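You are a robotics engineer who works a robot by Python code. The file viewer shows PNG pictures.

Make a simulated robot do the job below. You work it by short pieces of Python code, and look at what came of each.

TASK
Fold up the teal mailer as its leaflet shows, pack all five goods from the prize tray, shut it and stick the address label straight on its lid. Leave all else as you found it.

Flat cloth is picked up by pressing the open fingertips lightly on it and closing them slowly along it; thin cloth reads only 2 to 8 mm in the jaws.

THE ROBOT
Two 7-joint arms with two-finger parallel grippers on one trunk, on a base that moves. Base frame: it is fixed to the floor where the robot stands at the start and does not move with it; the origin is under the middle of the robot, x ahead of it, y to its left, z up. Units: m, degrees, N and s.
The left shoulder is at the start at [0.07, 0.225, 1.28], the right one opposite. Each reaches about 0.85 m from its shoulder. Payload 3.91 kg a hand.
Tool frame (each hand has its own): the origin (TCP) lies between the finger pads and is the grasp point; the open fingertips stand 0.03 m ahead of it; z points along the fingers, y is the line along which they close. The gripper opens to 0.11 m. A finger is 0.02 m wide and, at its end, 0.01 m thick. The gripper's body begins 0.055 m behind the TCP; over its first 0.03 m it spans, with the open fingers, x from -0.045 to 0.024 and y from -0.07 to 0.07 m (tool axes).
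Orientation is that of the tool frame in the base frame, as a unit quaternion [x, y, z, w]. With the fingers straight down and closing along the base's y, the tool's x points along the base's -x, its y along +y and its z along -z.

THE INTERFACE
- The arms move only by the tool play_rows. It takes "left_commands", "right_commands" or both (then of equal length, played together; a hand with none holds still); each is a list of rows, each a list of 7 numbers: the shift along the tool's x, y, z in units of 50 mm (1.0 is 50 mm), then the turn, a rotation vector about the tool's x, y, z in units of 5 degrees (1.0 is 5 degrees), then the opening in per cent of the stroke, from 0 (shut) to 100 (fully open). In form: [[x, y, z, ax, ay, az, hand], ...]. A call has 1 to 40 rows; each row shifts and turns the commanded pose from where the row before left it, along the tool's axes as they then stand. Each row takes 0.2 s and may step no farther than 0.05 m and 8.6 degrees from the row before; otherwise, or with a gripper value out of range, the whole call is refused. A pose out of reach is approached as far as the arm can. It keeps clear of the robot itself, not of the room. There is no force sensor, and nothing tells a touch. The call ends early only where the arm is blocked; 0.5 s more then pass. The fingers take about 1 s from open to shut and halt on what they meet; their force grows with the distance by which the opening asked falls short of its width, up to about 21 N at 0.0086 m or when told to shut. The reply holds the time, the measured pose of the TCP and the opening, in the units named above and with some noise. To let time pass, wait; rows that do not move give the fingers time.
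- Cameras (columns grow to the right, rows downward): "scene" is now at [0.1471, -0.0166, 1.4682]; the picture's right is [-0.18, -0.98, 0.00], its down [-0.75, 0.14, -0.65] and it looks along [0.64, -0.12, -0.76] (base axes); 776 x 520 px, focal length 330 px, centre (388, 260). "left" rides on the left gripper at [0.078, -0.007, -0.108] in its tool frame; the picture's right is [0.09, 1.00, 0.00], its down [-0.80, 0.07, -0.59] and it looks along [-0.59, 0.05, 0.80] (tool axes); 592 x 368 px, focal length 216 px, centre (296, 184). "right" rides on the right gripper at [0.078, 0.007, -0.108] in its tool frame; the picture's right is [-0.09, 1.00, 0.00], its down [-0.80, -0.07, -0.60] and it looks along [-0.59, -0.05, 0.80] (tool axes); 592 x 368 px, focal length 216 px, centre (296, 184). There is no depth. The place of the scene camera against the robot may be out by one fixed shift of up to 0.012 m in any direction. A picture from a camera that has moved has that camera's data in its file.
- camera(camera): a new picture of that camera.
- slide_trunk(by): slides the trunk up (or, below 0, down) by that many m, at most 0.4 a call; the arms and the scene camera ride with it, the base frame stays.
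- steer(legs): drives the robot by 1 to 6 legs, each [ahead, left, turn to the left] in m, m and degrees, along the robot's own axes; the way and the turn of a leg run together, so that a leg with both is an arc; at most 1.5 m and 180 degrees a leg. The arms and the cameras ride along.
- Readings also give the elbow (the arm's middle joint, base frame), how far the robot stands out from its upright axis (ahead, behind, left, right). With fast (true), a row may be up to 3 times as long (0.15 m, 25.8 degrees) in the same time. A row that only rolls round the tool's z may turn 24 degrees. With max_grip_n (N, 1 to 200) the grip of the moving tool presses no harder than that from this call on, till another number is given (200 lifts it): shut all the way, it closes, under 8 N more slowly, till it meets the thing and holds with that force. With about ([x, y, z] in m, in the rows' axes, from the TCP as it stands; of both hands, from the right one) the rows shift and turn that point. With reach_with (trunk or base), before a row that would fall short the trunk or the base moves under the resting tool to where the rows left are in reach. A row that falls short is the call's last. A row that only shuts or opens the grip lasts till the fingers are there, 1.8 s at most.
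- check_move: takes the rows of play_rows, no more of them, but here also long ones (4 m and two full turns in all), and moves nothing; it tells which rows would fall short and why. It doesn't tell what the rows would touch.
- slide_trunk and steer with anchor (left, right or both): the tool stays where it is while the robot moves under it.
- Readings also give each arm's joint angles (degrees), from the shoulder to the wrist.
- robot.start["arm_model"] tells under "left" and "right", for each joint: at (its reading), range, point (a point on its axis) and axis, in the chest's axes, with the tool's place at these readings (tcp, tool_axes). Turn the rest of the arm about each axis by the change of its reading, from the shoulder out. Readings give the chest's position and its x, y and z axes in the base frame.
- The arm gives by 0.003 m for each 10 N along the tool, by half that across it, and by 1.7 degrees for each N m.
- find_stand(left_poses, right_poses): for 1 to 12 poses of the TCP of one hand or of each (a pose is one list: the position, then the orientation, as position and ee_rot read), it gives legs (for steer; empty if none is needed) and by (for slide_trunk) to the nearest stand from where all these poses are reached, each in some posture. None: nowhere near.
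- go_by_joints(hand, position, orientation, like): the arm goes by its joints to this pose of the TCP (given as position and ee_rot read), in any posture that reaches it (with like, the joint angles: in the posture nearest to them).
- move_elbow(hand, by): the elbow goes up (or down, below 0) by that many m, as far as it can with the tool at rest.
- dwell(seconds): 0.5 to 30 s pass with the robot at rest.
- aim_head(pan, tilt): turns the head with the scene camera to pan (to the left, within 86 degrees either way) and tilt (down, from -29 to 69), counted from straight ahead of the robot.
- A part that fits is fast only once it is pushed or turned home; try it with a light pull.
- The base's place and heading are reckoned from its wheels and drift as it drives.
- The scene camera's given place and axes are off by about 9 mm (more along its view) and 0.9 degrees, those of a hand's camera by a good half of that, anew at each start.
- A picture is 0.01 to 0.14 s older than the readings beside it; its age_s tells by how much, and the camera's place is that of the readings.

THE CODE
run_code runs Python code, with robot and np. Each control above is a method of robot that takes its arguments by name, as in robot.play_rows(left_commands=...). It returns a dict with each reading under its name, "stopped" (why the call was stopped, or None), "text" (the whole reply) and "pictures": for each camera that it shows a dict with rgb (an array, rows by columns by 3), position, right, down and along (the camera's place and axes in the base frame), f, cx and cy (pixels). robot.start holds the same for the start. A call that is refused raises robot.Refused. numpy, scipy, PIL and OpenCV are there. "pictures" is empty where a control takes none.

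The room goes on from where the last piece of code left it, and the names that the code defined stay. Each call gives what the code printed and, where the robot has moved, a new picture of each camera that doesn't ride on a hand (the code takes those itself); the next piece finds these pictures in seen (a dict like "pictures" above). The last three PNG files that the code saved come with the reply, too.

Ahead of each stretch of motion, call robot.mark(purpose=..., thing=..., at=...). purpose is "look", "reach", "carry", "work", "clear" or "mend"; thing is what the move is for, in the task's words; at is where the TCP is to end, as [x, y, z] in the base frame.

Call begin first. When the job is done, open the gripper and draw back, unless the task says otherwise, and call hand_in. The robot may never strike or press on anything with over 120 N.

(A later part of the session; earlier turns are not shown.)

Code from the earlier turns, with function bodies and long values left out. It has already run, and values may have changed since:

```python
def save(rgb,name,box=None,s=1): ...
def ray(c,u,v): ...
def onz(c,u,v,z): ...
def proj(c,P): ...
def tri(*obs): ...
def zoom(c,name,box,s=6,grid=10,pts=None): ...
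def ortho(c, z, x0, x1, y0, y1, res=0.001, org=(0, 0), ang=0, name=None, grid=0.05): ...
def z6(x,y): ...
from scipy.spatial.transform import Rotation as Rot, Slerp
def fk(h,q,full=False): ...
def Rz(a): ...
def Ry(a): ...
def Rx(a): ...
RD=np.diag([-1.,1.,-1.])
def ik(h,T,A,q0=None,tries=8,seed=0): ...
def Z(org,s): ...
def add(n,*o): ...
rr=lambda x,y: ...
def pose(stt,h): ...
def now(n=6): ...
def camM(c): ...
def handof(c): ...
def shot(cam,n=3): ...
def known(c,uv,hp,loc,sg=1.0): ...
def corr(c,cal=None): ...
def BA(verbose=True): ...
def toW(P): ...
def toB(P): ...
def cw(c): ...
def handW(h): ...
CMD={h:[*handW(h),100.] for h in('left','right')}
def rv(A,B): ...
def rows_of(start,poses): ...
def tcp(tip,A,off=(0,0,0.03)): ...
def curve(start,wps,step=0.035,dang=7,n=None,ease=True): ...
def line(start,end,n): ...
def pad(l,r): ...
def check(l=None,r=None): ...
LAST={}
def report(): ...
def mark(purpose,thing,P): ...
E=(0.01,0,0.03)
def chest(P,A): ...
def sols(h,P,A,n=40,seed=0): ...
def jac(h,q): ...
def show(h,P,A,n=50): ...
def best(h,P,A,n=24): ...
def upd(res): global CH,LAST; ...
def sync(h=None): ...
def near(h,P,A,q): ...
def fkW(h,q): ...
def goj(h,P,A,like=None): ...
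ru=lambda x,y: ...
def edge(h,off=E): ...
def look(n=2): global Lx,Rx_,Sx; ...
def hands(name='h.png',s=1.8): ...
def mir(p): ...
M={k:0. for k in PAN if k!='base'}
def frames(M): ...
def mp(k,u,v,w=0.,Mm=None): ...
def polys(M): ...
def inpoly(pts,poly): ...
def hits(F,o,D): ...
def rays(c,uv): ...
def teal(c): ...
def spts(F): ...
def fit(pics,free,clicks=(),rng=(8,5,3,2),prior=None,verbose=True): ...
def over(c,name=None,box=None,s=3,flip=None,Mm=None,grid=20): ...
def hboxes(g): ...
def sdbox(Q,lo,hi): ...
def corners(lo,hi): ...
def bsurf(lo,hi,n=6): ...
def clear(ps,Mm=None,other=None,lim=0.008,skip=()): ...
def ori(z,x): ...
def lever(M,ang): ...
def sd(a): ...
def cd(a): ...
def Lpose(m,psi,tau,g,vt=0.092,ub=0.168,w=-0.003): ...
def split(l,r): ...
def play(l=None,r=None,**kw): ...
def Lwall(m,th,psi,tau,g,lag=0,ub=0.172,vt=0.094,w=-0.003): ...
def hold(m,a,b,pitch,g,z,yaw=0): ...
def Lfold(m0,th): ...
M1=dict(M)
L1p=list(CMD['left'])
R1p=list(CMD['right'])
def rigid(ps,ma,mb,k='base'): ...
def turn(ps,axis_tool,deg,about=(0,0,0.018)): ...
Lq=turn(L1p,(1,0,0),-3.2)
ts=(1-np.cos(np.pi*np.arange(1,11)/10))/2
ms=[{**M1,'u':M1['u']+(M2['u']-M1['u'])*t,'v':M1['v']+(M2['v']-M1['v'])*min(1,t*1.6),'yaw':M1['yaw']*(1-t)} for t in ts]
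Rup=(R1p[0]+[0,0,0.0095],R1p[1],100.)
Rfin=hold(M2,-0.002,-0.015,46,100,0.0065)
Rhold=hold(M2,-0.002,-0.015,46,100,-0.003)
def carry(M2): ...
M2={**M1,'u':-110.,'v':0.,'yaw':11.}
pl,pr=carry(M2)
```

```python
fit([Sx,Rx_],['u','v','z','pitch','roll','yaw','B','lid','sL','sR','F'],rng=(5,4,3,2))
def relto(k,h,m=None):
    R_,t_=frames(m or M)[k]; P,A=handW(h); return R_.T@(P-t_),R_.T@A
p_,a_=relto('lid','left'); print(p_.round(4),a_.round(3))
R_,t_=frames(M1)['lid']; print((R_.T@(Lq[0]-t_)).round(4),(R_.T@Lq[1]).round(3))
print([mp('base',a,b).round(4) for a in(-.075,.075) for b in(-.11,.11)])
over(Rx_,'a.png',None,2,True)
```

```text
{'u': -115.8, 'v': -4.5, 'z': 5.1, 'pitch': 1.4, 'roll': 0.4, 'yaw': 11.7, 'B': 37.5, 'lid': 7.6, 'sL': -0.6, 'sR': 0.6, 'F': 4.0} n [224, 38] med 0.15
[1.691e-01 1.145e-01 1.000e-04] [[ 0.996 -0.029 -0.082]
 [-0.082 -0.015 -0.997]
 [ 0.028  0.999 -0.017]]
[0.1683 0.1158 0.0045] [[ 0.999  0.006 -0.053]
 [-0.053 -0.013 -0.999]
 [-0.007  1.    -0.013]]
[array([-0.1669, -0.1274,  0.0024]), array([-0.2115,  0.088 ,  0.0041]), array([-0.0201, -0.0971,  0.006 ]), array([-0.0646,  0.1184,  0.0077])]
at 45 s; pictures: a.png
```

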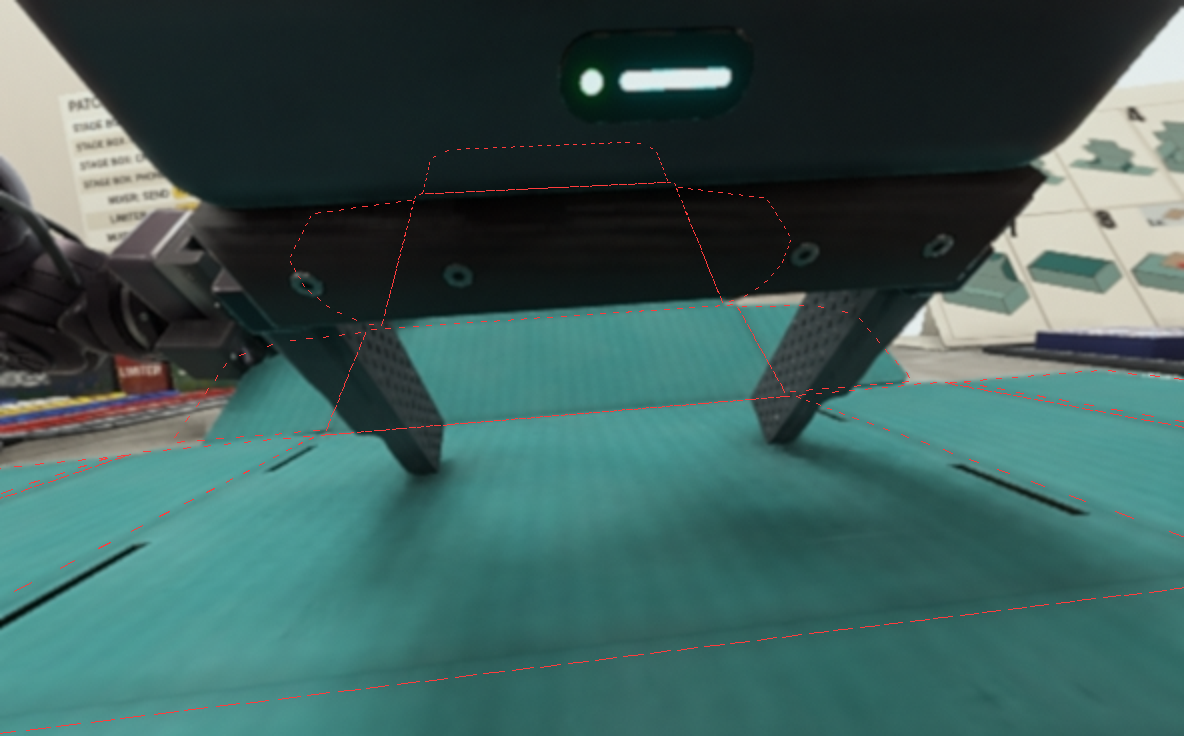

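```python
M.update(F=0,sL=0,sR=0)
mf={**M,'z':2.0,'pitch':0,'roll':0}
REL=(p_.copy(),ori((-0.082,-0.997,-0.005),(1,-0.082,0)))
def Lpin(m,B,lid,g=0.):
    R_,t_=frames({**m,'B':B,'lid':lid})['lid']; return (R_@REL[0]+t_,R_@REL[1],g)
Bs=np.linspace(44,132,17); lids=np.interp(Bs,[44,70,100,132],[7,12,10,-2])
pl=[Lpin(mf,b,l) for b,l in zip(Bs,lids)]
print((pl[0][0]-CMD['left'][0]).round(4))
for b,l,p2 in list(zip(Bs,lids,pl))[-4:]:
    m={**mf,'B':b,'lid':l}; print(b,[c for c in clear(p2,m,CMD['right'],lim=0.012) if c[1] not in('lid','fL','B','eBL')],clear(CMD['right'],m,lim=0.008,skip=['base']))
print(check(l=pl))
mark('work','teal mailer back wall',pl[-1][0])
play(l=pl); print(edge('right'),LAST['t'])
look(); M.update(mf); M.update(B=128,lid=2)
over(Lx,'a.png',None,2); over(Sx,'b.png',(200,220,520,520),3); over(Rx_,'c.png',None,2,True)
```

```text
[-0.0029 -0.0037 -0.0024]
115.5 [] [('tip+', 'table', -4), ('tip-', 'table', -4)]
121.0 [] [('tip+', 'table', -4), ('tip-', 'table', -4)]
126.5 [] [('tip+', 'table', -4), ('tip-', 'table', -4)]
132.0 [('body', 'sL', 10), ('body', 'pL', 12)] [('tip+', 'table', -4), ('tip-', 'table', -4)]
every row is in reach
left TCP [-0.1255  0.1113  0.0733] err mm [1.2 1.2 1.1] deg [ 0.6 -0.7  0.6] open 0.0026 q [38.2, 41.0, -115.4, 63.8, 50.2, 47.7, -153.6]
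right TCP [-0.1226 -0.0179  0.0308] err mm [0.9 0.  5.7] deg [ 0.2 -0.8  0. ] open 0.1095 q [24.1, 25.5, -96.4, 88.8, 41.4, -49.4, 51.7]
[-0.1078 -0.015   0.0029] 48.8
at 49 s; pictures: scene, a.png, b.png, c.png
```

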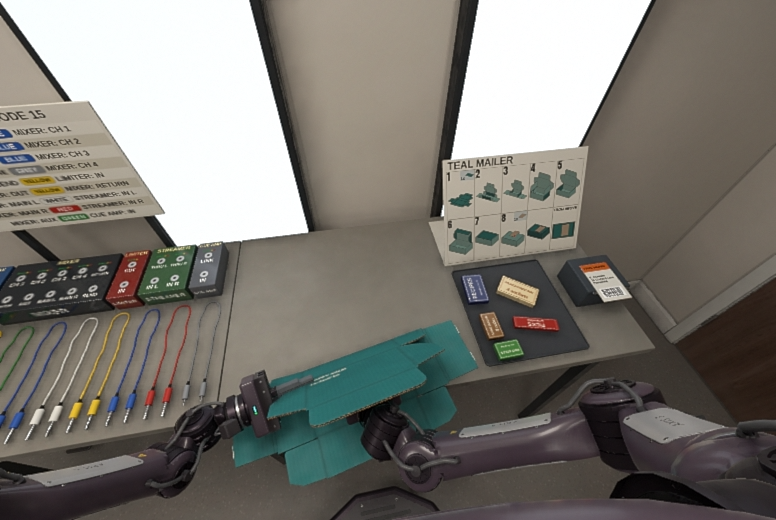

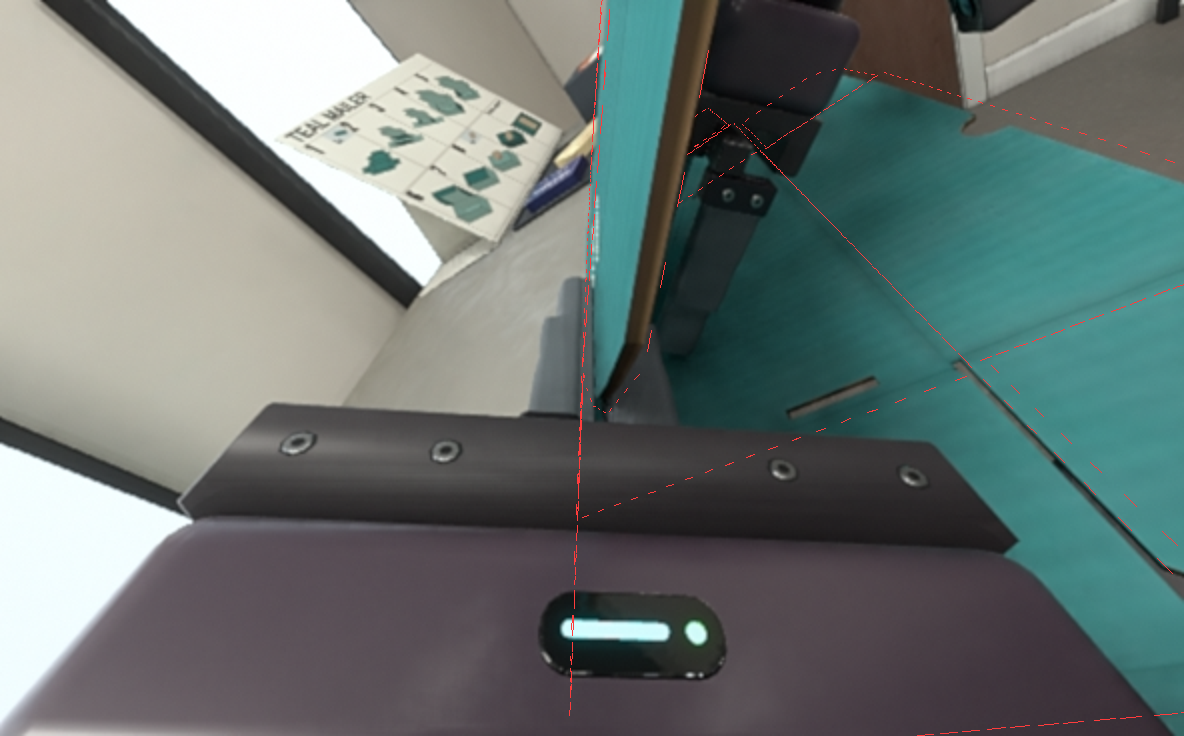

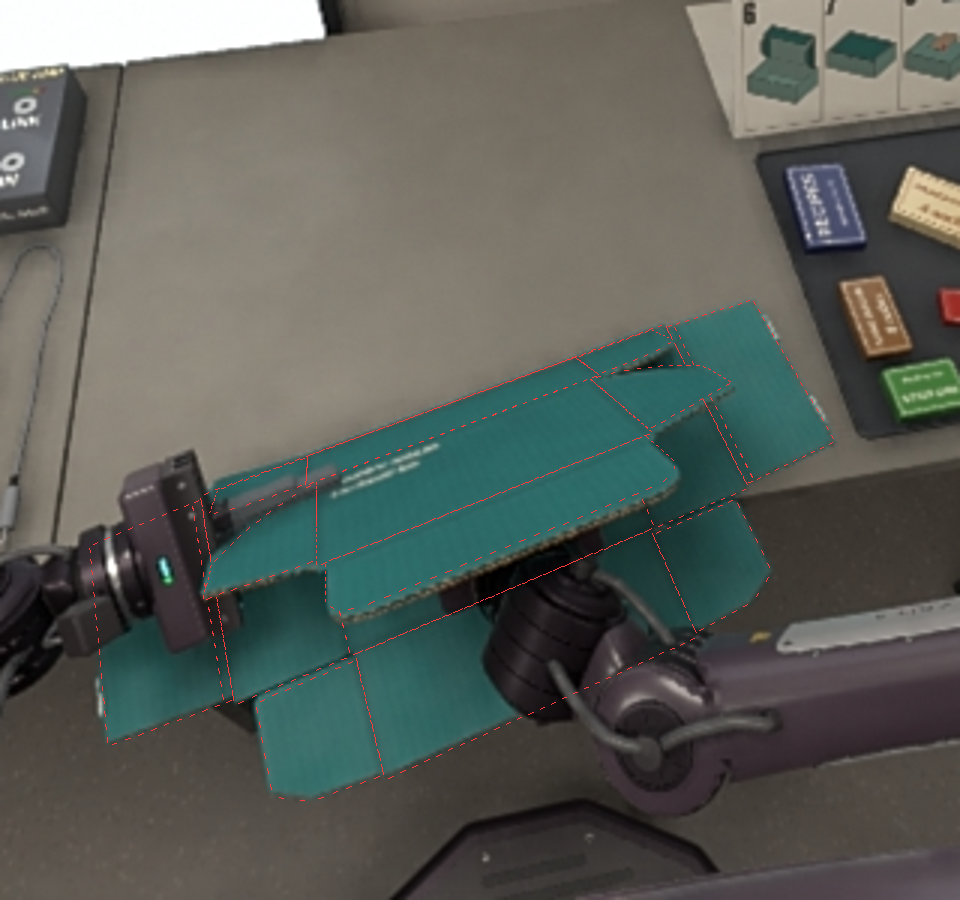

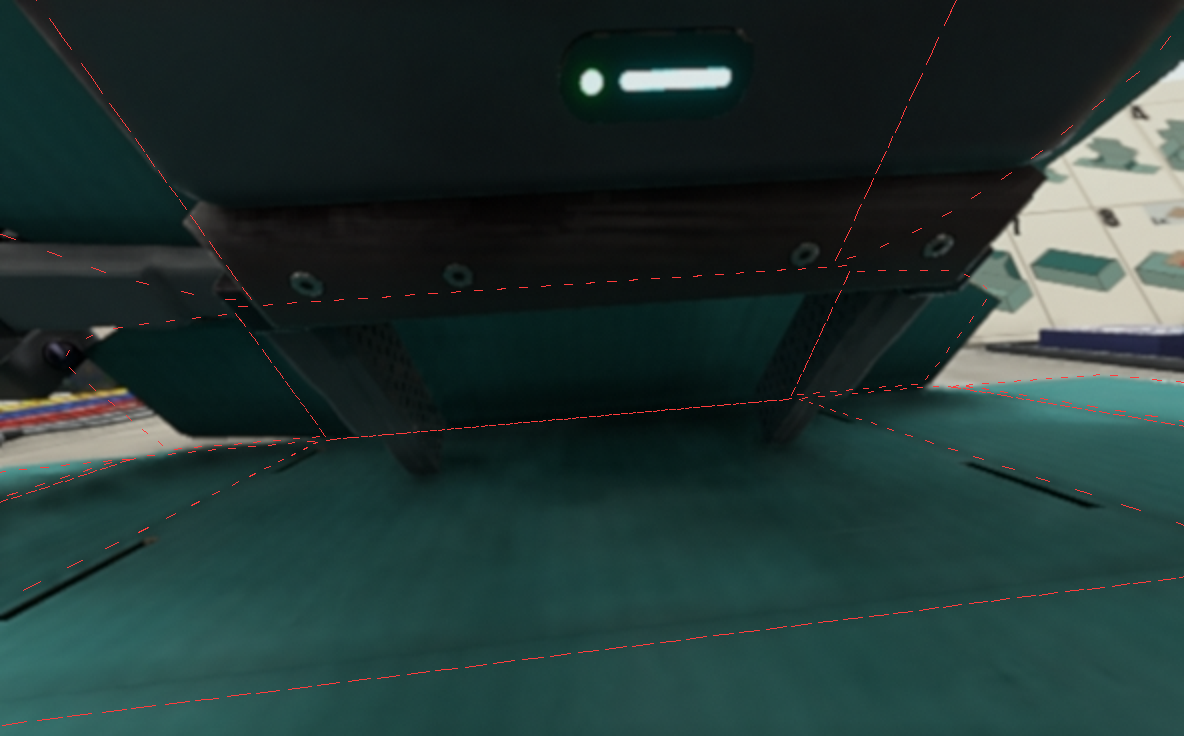

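```python
fit([Sx,Rx_],['u','v','yaw','B','lid'],rng=(4,3,2))
mf.update(u=M['u'],v=M['v'],yaw=M['yaw'])
def Lopen(m,B,g):
    P,A,_=Lpin(m,B,0.); return (P+A@np.array([0,max(0,g/100*.055-0.001),0]),A,float(g))
pl=[Lopen(mf,b,g) for b,g in[(128,0),(121,4),(113,10),(105,17),(97,24),(89,30),(83,34),(80,35)]]
print([[c for c in clear(p2,{**mf,'B':b,'lid':0},CMD['right'],lim=0.006) if c[1] not in('lid','fL','B','eBL')] for p2,b in zip(pl,(128,121,113,105,97,90,90,90))])
play(l=pl); print(LAST['t'])
look(); M.update(B=85,lid=0); fit([Sx,Rx_],['u','v','yaw','B','lid'],rng=(14,8,5,3,2))
over(Lx,'a.png',None,2); over(Sx,'b.png',(200,220,520,520),3); over(Rx_,'c.png',None,2,True)
```

```text
{'u': -115.3, 'v': -4.0, 'yaw': 11.3, 'B': 132.1, 'lid': 2.0} n [188, 38] med 0.34
[[], [], [], [], [], [], [], []]
left TCP [-0.0671  0.1243  0.0977] err mm [-1.3  1.8 -0.1] deg [ 0.2 -0.4  0.1] open 0.0411 q [40.6, 42.1, -101.8, 61.2, 28.7, 58.3, -110.5]
right TCP [-0.1215 -0.0159  0.0318] err mm [2.  2.  6.7] deg [ 0.1 -0.8  0.1] open 0.1095 q [24.1, 25.5, -96.5, 88.8, 41.7, -49.5, 51.6]
51.2
{'u': -114.6, 'v': -4.0, 'yaw': 10.9, 'B': 78.6, 'lid': 2.2} n [207, 42] med 0.29
at 51 s; pictures: scene, a.png, b.png, c.png
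```

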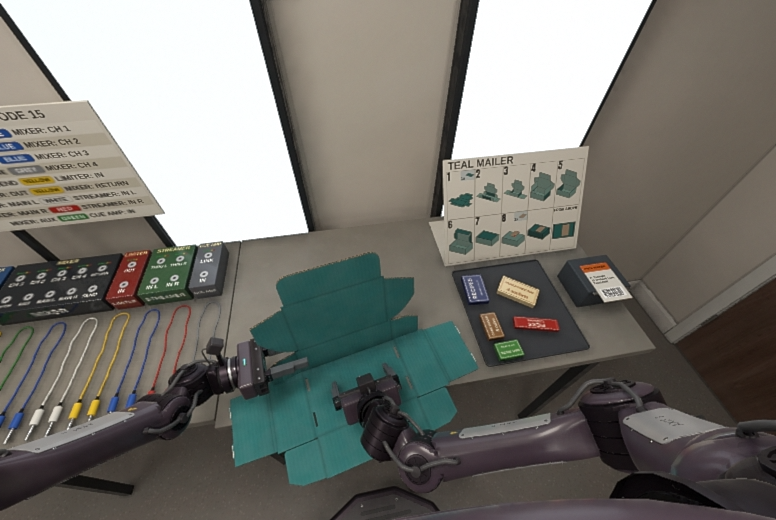

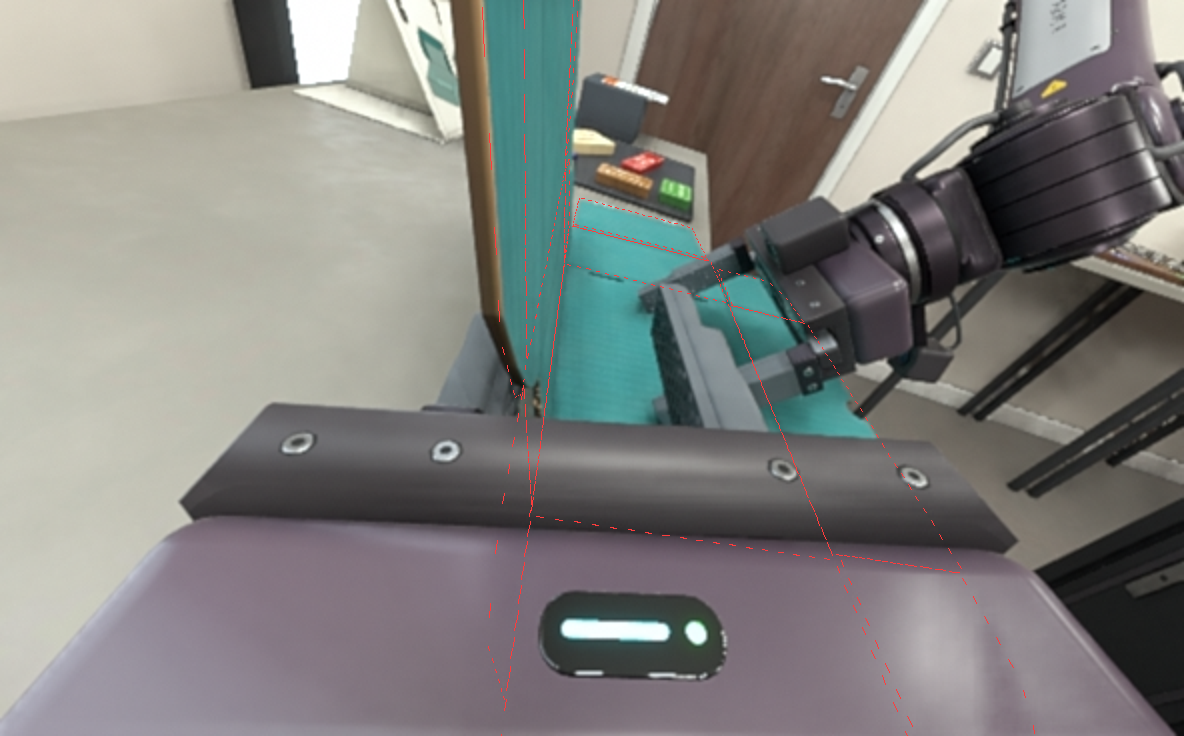

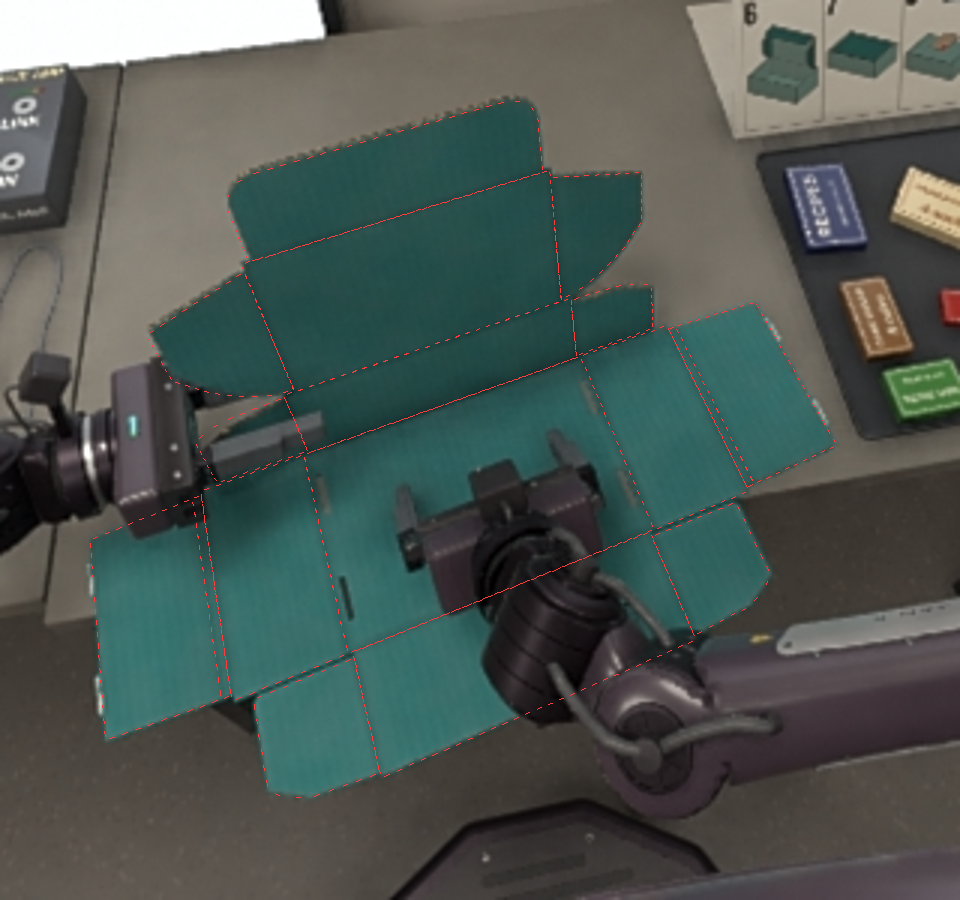

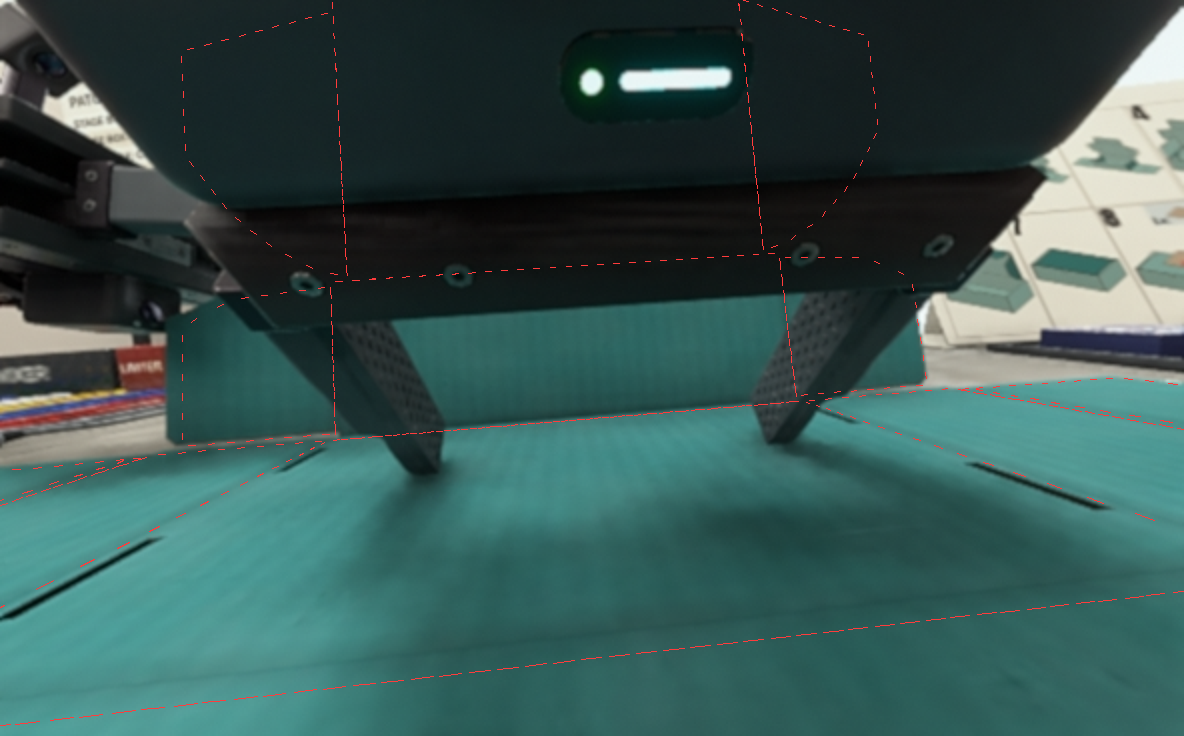

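```python
mf.update(u=M['u'],v=M['v'],yaw=M['yaw'])
pl=[Lopen(mf,b,g) for b,g in[(74,42),(67,50),(60,58),(54,65),(50,70)]]
print(check(l=pl))
play(l=pl); print(LAST['t'])
look(); M.update(B=62,lid=0); fit([Sx,Rx_],['u','v','yaw','B','lid'],rng=(14,10,8,5,3,2))
over(Lx,'a.png',None,2); over(Sx,'b.png',(200,220,520,520),3)
```

```text
every row is in reach
left TCP [-0.032   0.1297  0.0978] err mm [-0.5  1.4 -0.4] deg [-0.3 -0.1 -0.2] open 0.0767 q [39.9, 36.5, -92.1, 50.1, 14.4, 68.3, -87.3]
right TCP [-0.1216 -0.0162  0.0317] err mm [1.9 1.7 6.7] deg [ 0.1 -0.7  0. ] open 0.1095 q [24.1, 25.4, -96.6, 88.8, 41.8, -49.5, 51.5]
52.7
{'u': -114.4, 'v': -4.4, 'yaw': 10.8, 'B': 58.1, 'lid': 1.6} n [220, 36] med 0.19
at 53 s; pictures: scene, a.png, b.png
```

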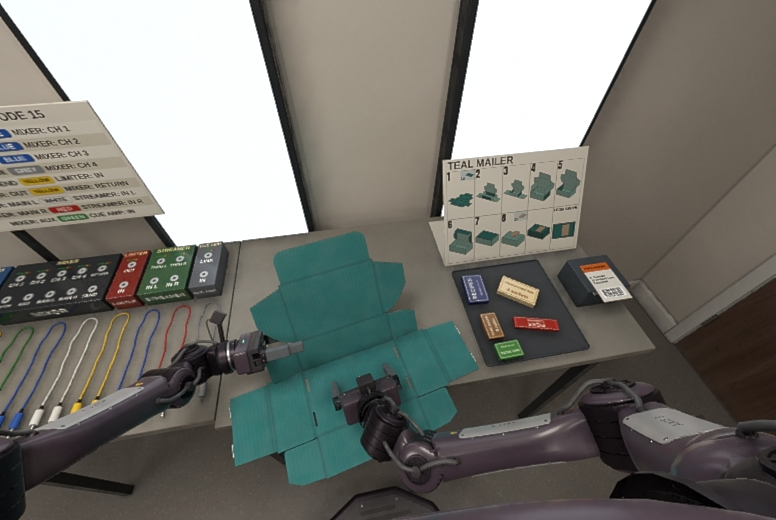

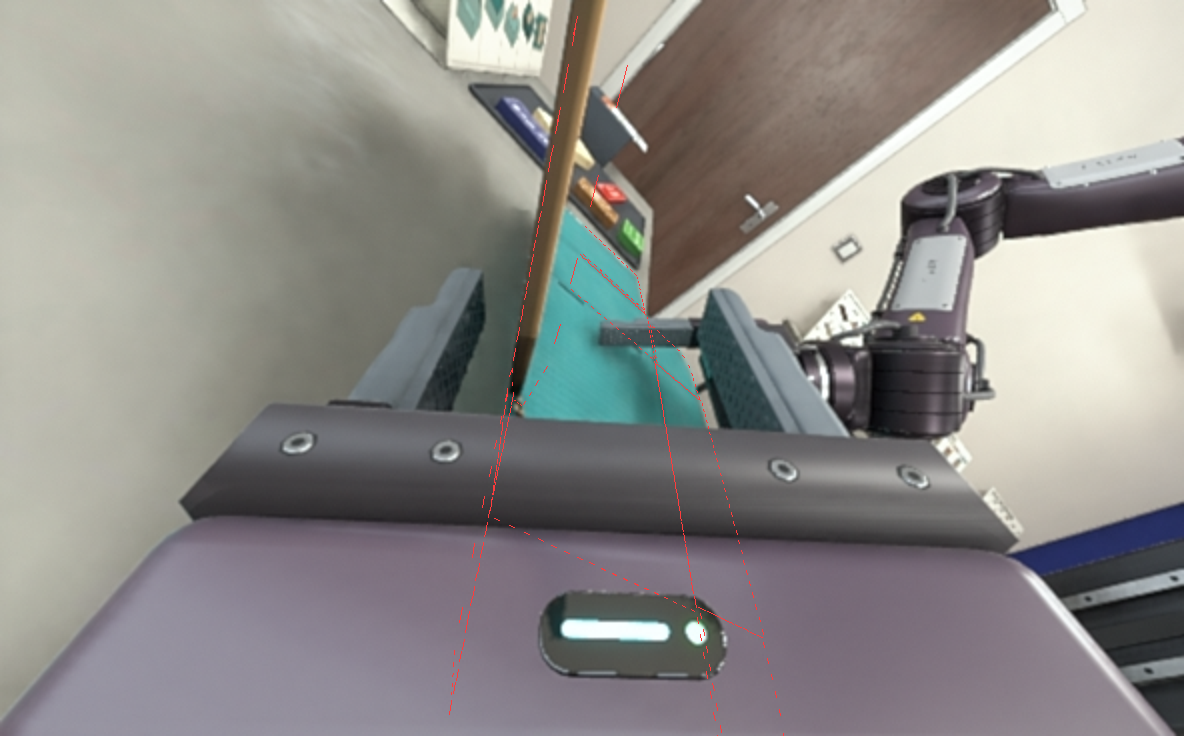

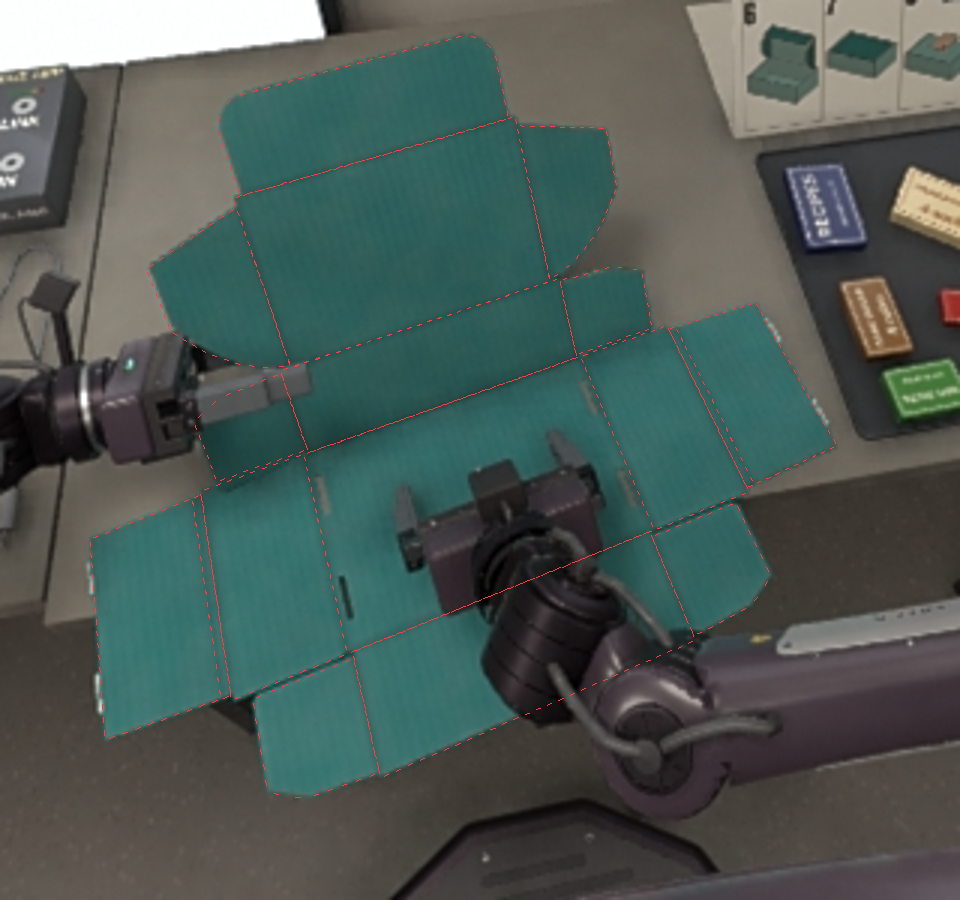

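```python
mf={**M,'z':2.0,'pitch':0,'roll':0,'eBL':0,'fL':0,'lid':0}
psi=-8
A_=ori((sd(psi),-cd(psi),0),(1,0,0)); tipL=np.array([0.165,0.088,0.0])
REL=(tipL-A_[:,2]*0.03,A_)
ma=dict(mf); mb={**mf,'u':-108.,'v':0.,'yaw':0.}
def mix(a,b,t): return {k:a[k]+(b[k]-a[k])*t for k in a}
def notl(c): return [x for x in c if not(x[0][:3] in('tip','fin') and x[1] in('lid','fL','B','eBL'))]
for B,l in((59,0),(90,6),(125,2),(138,-6),(142,-10),(145,-14)):
    m={**mb,'B':B,'lid':l}; print(B,l,notl(clear(Lpin(mb,B,l),m,lim=0.012)))
def Rpush(m,B,A,g=55.,r=0.139,b=-0.03,w=-0.002):
    p_=mp('B',r,b,w,{**m,'B':B}); return (tcp(p_,A,E),A,g)
mtop={**mb,'B':142,'lid':-10}
for nm,AP in(('std',RD),('lean',Ry(8)@RD),('leanfw',Ry(-8)@RD)):
    p2=Rpush(mb,142,AP); print(nm,p2[0].round(3),clear(p2,mtop,Lpin(mb,142,-10),lim=0.015),best('right',*p2[:2],n=12))
```

```text
59 0 [('motor', 'eBL', -1), ('body', 'fL', 3)]
90 6 [('motor', 'eBL', -1), ('body', 'fL', 3)]
125 2 [('motor', 'eBL', -1), ('body', 'fL', 3)]
138 -6 [('motor', 'eBL', -1), ('body', 'fL', 3), ('body', 'sL', 6), ('body', 'pL', 8), ('body', 'iL', 8), ('body', 'table', 6)]
142 -10 [('motor', 'eBL', -1), ('body', 'fL', 3), ('body', 'sL', 2), ('body', 'pL', 4), ('body', 'iL', 4), ('body', 'table', 2)]
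145 -14 [('motor', 'eBL', -1), ('body', 'fL', 3), ('body', 'sL', 0), ('body', 'pL', 1), ('body', 'iL', 2), ('wrist', 'iL', 11), ('body', 'table', 0), ('wrist', 'table', 12)]
std [-0.072 -0.03   0.073] [('tip+', 'B', 3), ('tip-', 'B', 3), ('tip+', 'lid', 11), ('tip-', 'lid', 11)] (17, np.float64(0.096), [10.0, -6.0, -33.0, 79.0, 34.0, -91.0, 0.0], [0.13, -0.18, -0.29])
lean [-0.068 -0.03   0.071] [('tip+', 'B', 3), ('tip-', 'B', 3), ('tip+', 'lid', 12), ('tip-', 'lid', 12)] (14, np.float64(0.109), [15.0, -9.0, -29.0, 71.0, 32.0, -96.0, -2.0], [0.16, -0.17, -0.28])
leanfw [-0.076 -0.03   0.074] [('tip+', 'B', 3), ('tip-', 'B', 3), ('tip+', 'lid', 10), ('tip-', 'lid', 10), ('cam', 'lid', -3), ('cam', 'tuck', -3)] (20, np.float64(0.081), [6.0, -3.0, -37.0, 85.0, 33.0, -84.0, 4.0], [0.11, -0.2, -0.3])
at 53 s; pictures: none, as the robot has not moved
```

```python
def Lop(m,B,lid,g,off=0.):
    P,A,_=Lpin(m,B,lid); return (P+A@np.array([0,off,0]),A,float(g))
# A: pinch, B: tip over to 124 deg
pA=curve(CMD['left'],[Lop(ma,59,0,0)],n=4,ease=False); pA=[(p2[0],p2[1],g) for p2,g in zip(pA,(48,26,8,0))]+[Lop(ma,59,0,0)]*2
Bs=np.linspace(64,124,11); lids=np.interp(Bs,[59,75,100,124],[0,8,8,0])
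pB=[Lpin(ma,b,l) for b,l in zip(Bs,lids)]
print([clear(p2,{**ma,'B':58},lim=0.001) for p2 in pA[:3]])
print(check(l=pA+pB))
AP=Ry(5)@RD
R0p=list(CMD['right'])
def hp(m,a,b,z,A,g): 
    p_=mp('base',a,b,0,m); p_[2]=z; return (tcp(p_,A,E),A,float(g))
out=[hp(ma,-0.008,-0.025,0.014,R0p[1],95),hp(ma,-0.03,-0.14,0.034,Rz(8)@Ry(-44)@RD,70),hp(ma,-0.035,-0.265,0.05,Rz(4)@Ry(-36)@RD,55)]
back=[hp(mb,0.02,-0.285,0.10,Ry(-12)@RD,55),hp(mb,0.045,-0.20,0.105,Ry(2)@RD,55),hp(mb,0.034,-0.06,0.075,AP,55),Rpush(mb,139,AP,w=-0.012)]
pC=curve(R0p,out+back,step=0.035,dang=7); print(len(pC))
n0=[i for i,p2 in enumerate(pC) if p2[0][1]<-0.21][0]; n1=n0+7
ms=[mix({**ma,'B':124,'lid':0},{**mb,'B':139,'lid':-8},np.clip((i-n0+1)/(n1-n0),0,1)) for i in range(len(pC))]
pCl=[Lpin(m,m['B'],m['lid']) for m in ms]
for i,(m,a,b) in enumerate(zip(ms,pCl,pC)): 
    c=clear(b,m,a,lim=0.012,skip=['base'])
    if c: print(i,c)
print(n0,check(l=pA[3:4]+pB[1::2]+pCl,r=[R0p]*6+pC))
print(min((p2[0]+p2[1]@corners(*hboxes(p2[2])['tip-']).T.mean(1))[2] for p2 in pC if p2[0][1]<-0.24))
```

```text
[[], [('motor', 'eBL', -2), ('tip-', 'lid', 1), ('tip-', 'fL', 1), ('fin-', 'fL', 1)], [('motor', 'eBL', -2), ('tip-', 'lid', -3), ('tip-', 'fL', -3), ('fin-', 'fL', -3)]]
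every row is in reach
23
0 [('tip+', 'table', 3), ('tip-', 'table', 3)]
7 every row is in reach
0.06123946100822504
at 53 s; pictures: scene
```

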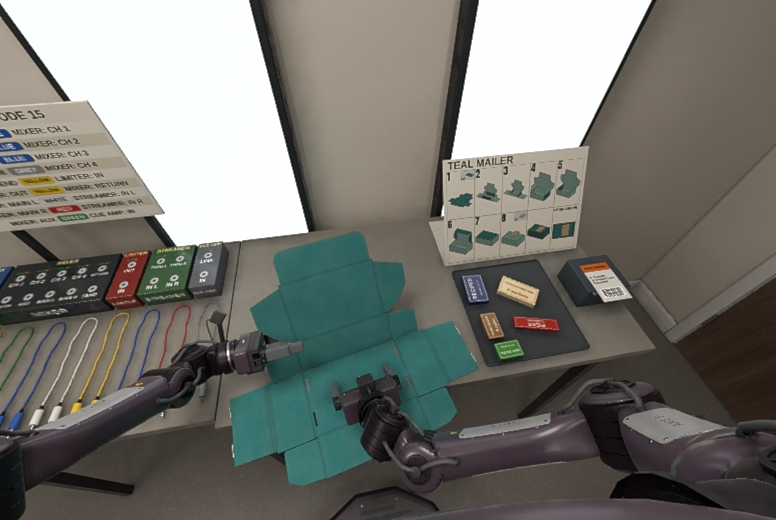

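```python
mark('work','teal mailer back wall',pB[-1][0])
pA=[(p2[0],p2[1],g) for p2,g in zip(pA,(50,32,14,0,0,0))]
play(l=pA+pB); print(LAST['t'],edge('right'))
look(); M.update(ma); M.update(B=124,lid=0); fit([Sx,Rx_],['u','v','yaw','B','lid'],rng=(6,4,3,2))
p_,a_=relto('lid','left'); print(p_.round(4),REL[0].round(4),a_[:,2].round(3))
over(Lx,'a.png',None,2); over(Sx,'b.png',(200,220,520,520),3)
```

```text
left TCP [-0.1153  0.1148  0.082 ] err mm [-0.8 -0.6  1.9] deg [-0.1 -0.2  0.1] open 0.0023 q [43.5, 43.0, -119.3, 67.9, 47.3, 44.4, -147.7]
right TCP [-0.1228 -0.0174  0.0317] err mm [0.6 0.5 6.6] deg [ 0.2 -0.7  0. ] open 0.1095 q [24.1, 25.4, -96.4, 88.6, 41.4, -49.5, 51.7]
57.1 [-0.1081 -0.0145  0.0038]
{'u': -114.6, 'v': -4.6, 'yaw': 10.8, 'B': 121.6, 'lid': -0.3} n [172, 49] med 0.32
[0.1711 0.1175 0.0036] [0.1692 0.1177 0.    ] [-0.139 -0.99  -0.011]
at 57 s; pictures: scene, a.png, b.png
```

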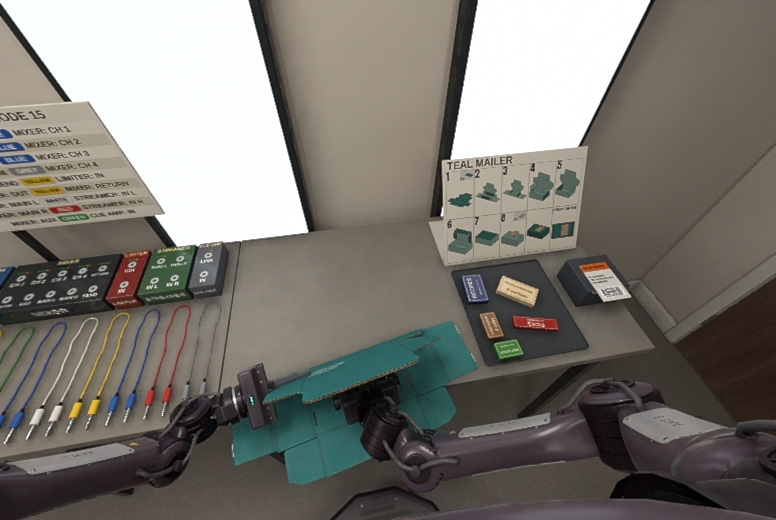

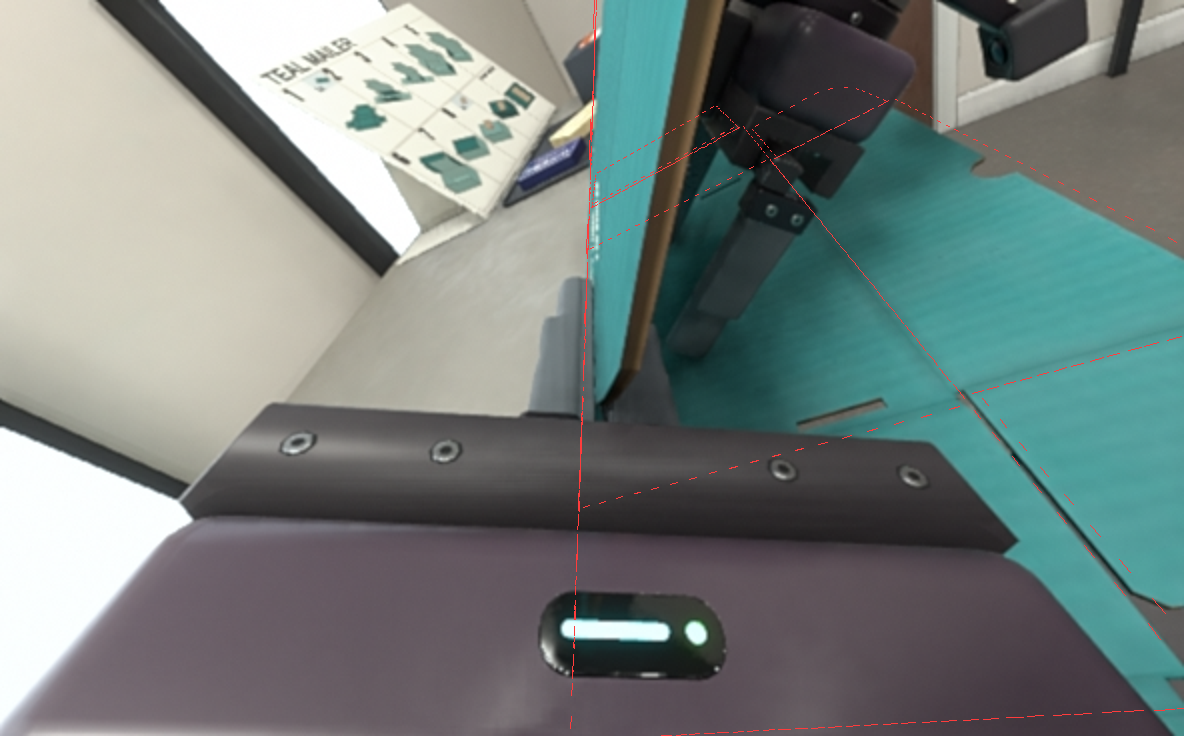

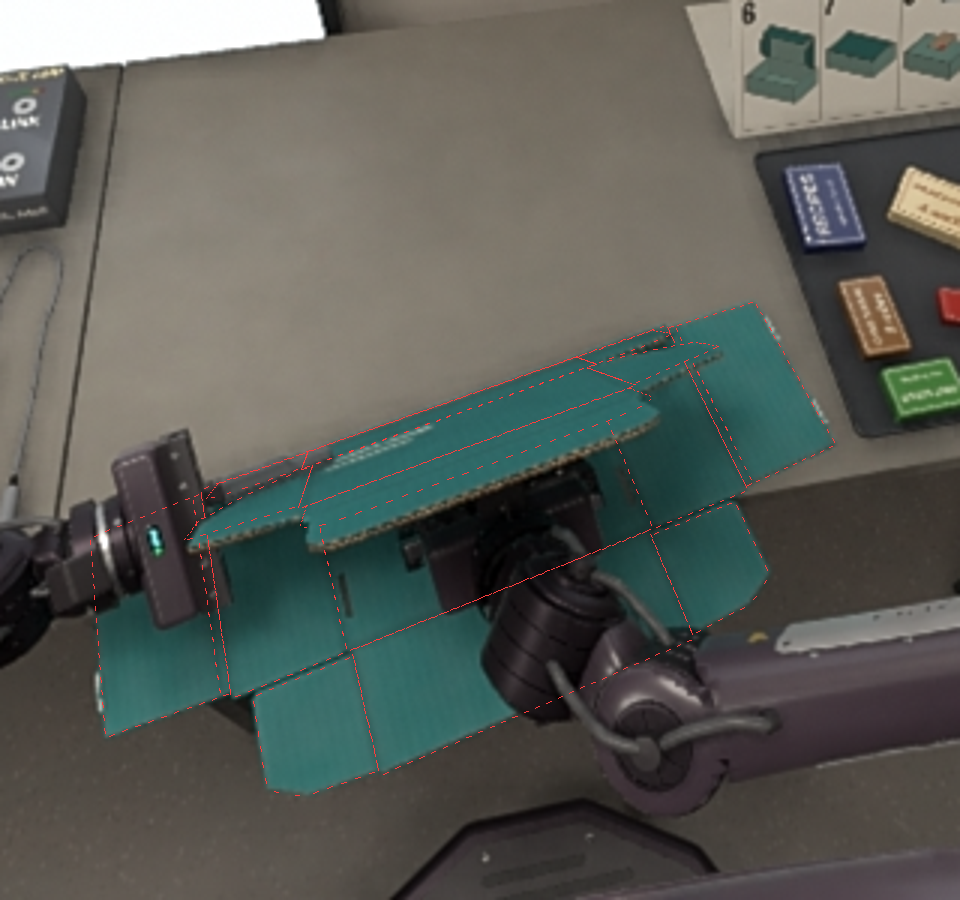

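```python
print(check(l=pCl,r=pC))
mark('reach','teal mailer back wall',pC[-1][0])
k=18
play(l=pCl[:k],r=pC[:k]); print(LAST['t'],edge('right'))
look(); M.update(mb); M.update(B=139,lid=-8); fit([Sx,Rx_],['u','v','yaw','B','lid'],rng=(10,6,4,3,2))
over(Lx,'a.png',None,2); over(Sx,'b.png',(200,220,520,520),3); over(Rx_,'c.png',None,2,True)
```

```text
every row is in reach
left TCP [-0.1015  0.1173  0.0669] err mm [ 0.9 -0.4  1.5] deg [-0.2 -0.8 -0.3] open 0.0023 q [41.0, 35.2, -115.4, 51.0, 48.9, 60.2, -148.7]
right TCP [-0.0556 -0.137   0.1283] err mm [ 0.4 -1.6  1.2] deg [-0.2  0.1 -0.2] open 0.0602 q [69.2, 29.7, -93.5, 82.6, -76.0, -13.5, 142.5]
61.1 [-0.0674 -0.1371  0.099 ]
{'u': -107.0, 'v': -0.4, 'yaw': -0.7, 'B': 99.5, 'lid': -8.0} n [202, 109] med 0.35
at 61 s; pictures: scene, a.png, b.png, c.png
```

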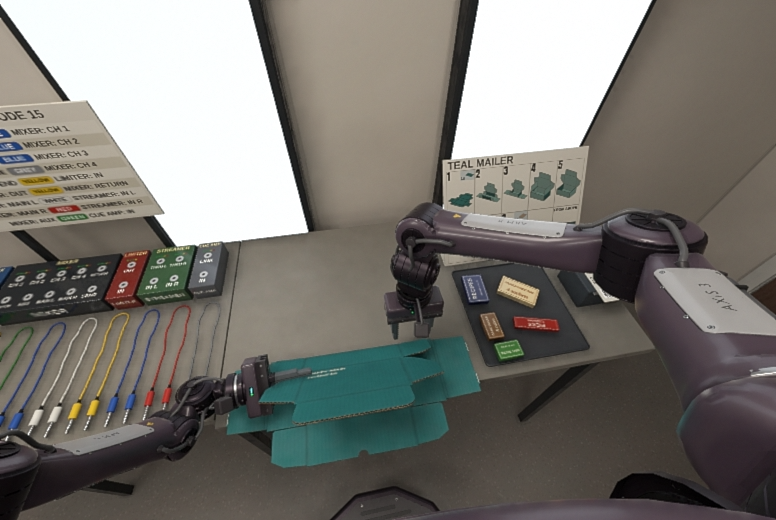

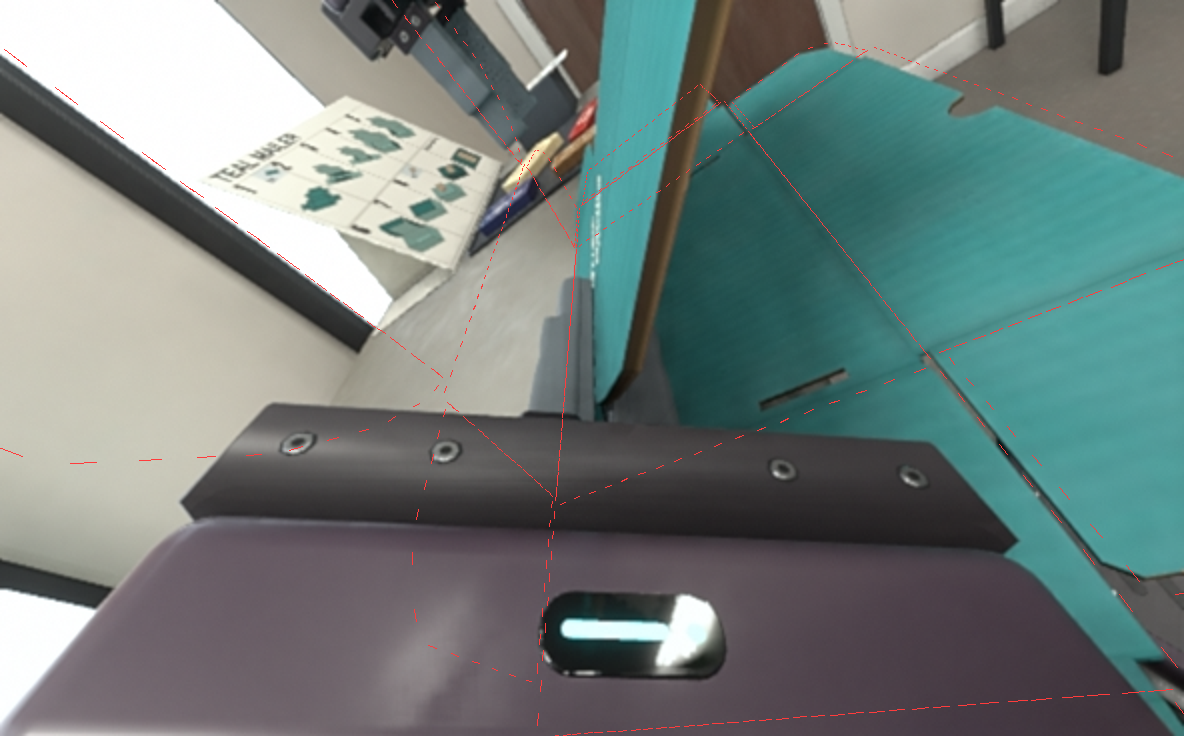

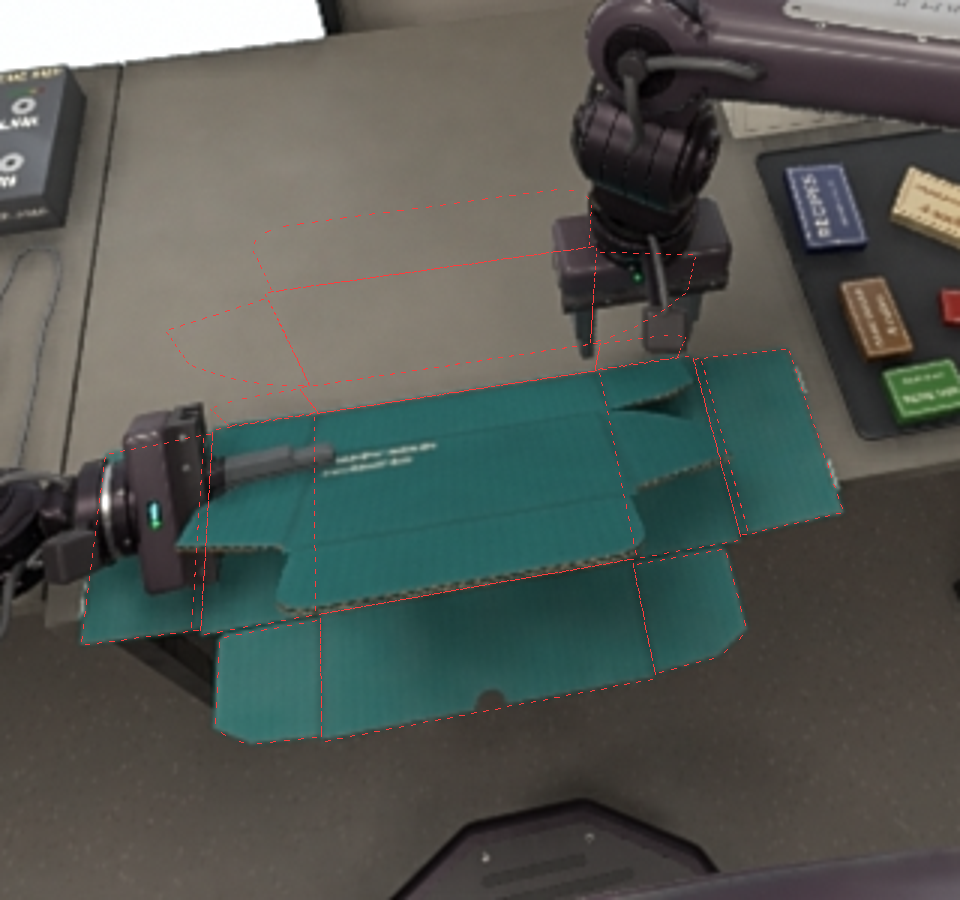

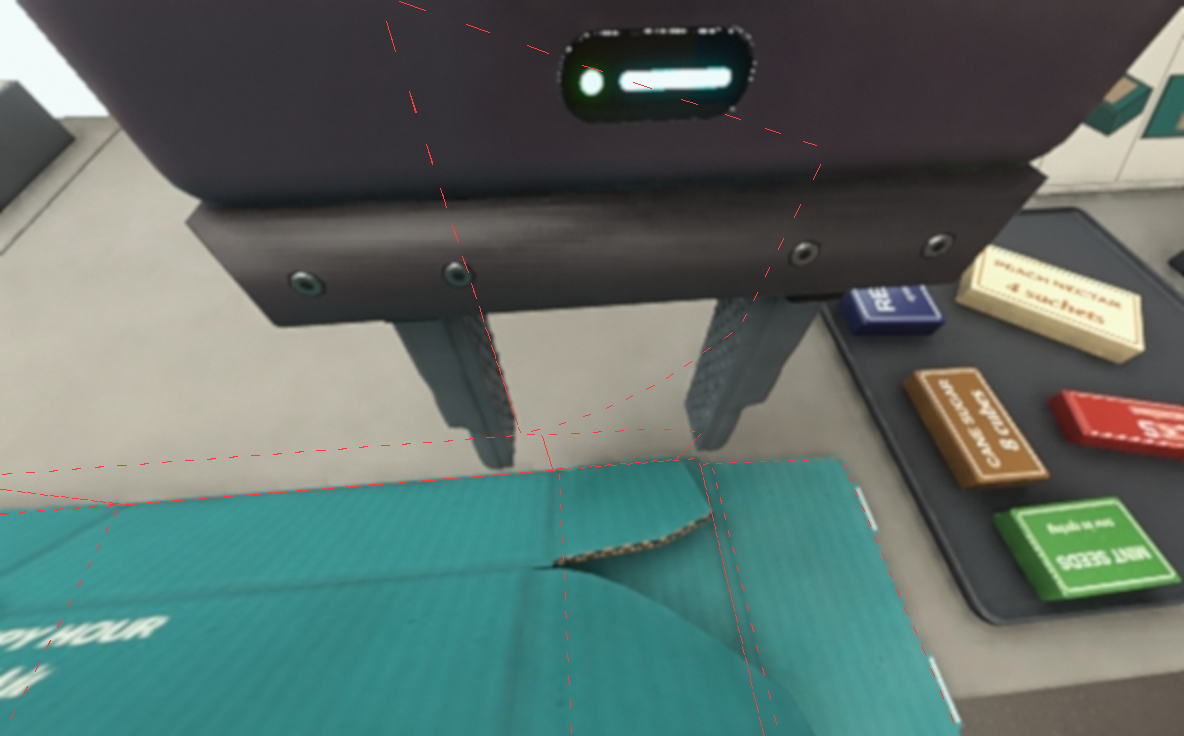

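```python
zz=Z((200,220),3); M.update(B=138,lid=-8,fL=0,fR=0,tuck=0,eBL=0)
cl=[(Sx,zz(178,546),'fL',(.267,.174)),(Sx,zz(285,549),'lid',(.293,.103)),(Sx,zz(612,409),'lid',(.152,-.108)),(Sx,zz(636,491),'lid',(.293,-.103)),(Sx,zz(724,458),'fR',(.267,-.174)),(Rx_,ru(555,566),'lid',(.152,-.112)),(Rx_,ru(710,516),'eBR',(.1335,-.1825))]
fit([Sx,Rx_],['u','v','yaw','B','lid'],cl,rng=(3,2))
over(Sx,'b.png',(200,220,520,520),3); over(Rx_,'c.png',None,2,True)
mb.update(u=M['u'],v=M['v'],yaw=M['yaw'])
pD=curve(CMD['right'],[hp(mb,0.034,-0.05,0.07,AP,55),Rpush(mb,M['B'],AP,w=-0.002)],step=0.025)
print([clear(p2,M,CMD['left'],lim=0.008) for p2 in pD])
pF=[Rpush(mb,b,AP) for b in(144,150,156,162,168,172)]
print(check(r=pD+pF),clear(pF[-1],{**mb,'B':172,'lid':0},lim=0.008))
```

```text
{'u': -106.8, 'v': -0.5, 'yaw': -0.7, 'B': 135.5, 'lid': -2.0} n [202, 111] med 0.37
[[], [], [], [], [], [('tip+', 'B', 3), ('tip-', 'B', 3)]]
every row is in reach [('tip+', 'B', 2), ('tip-', 'B', 2)]
at 61 s; pictures: scene, b.png, c.png
```

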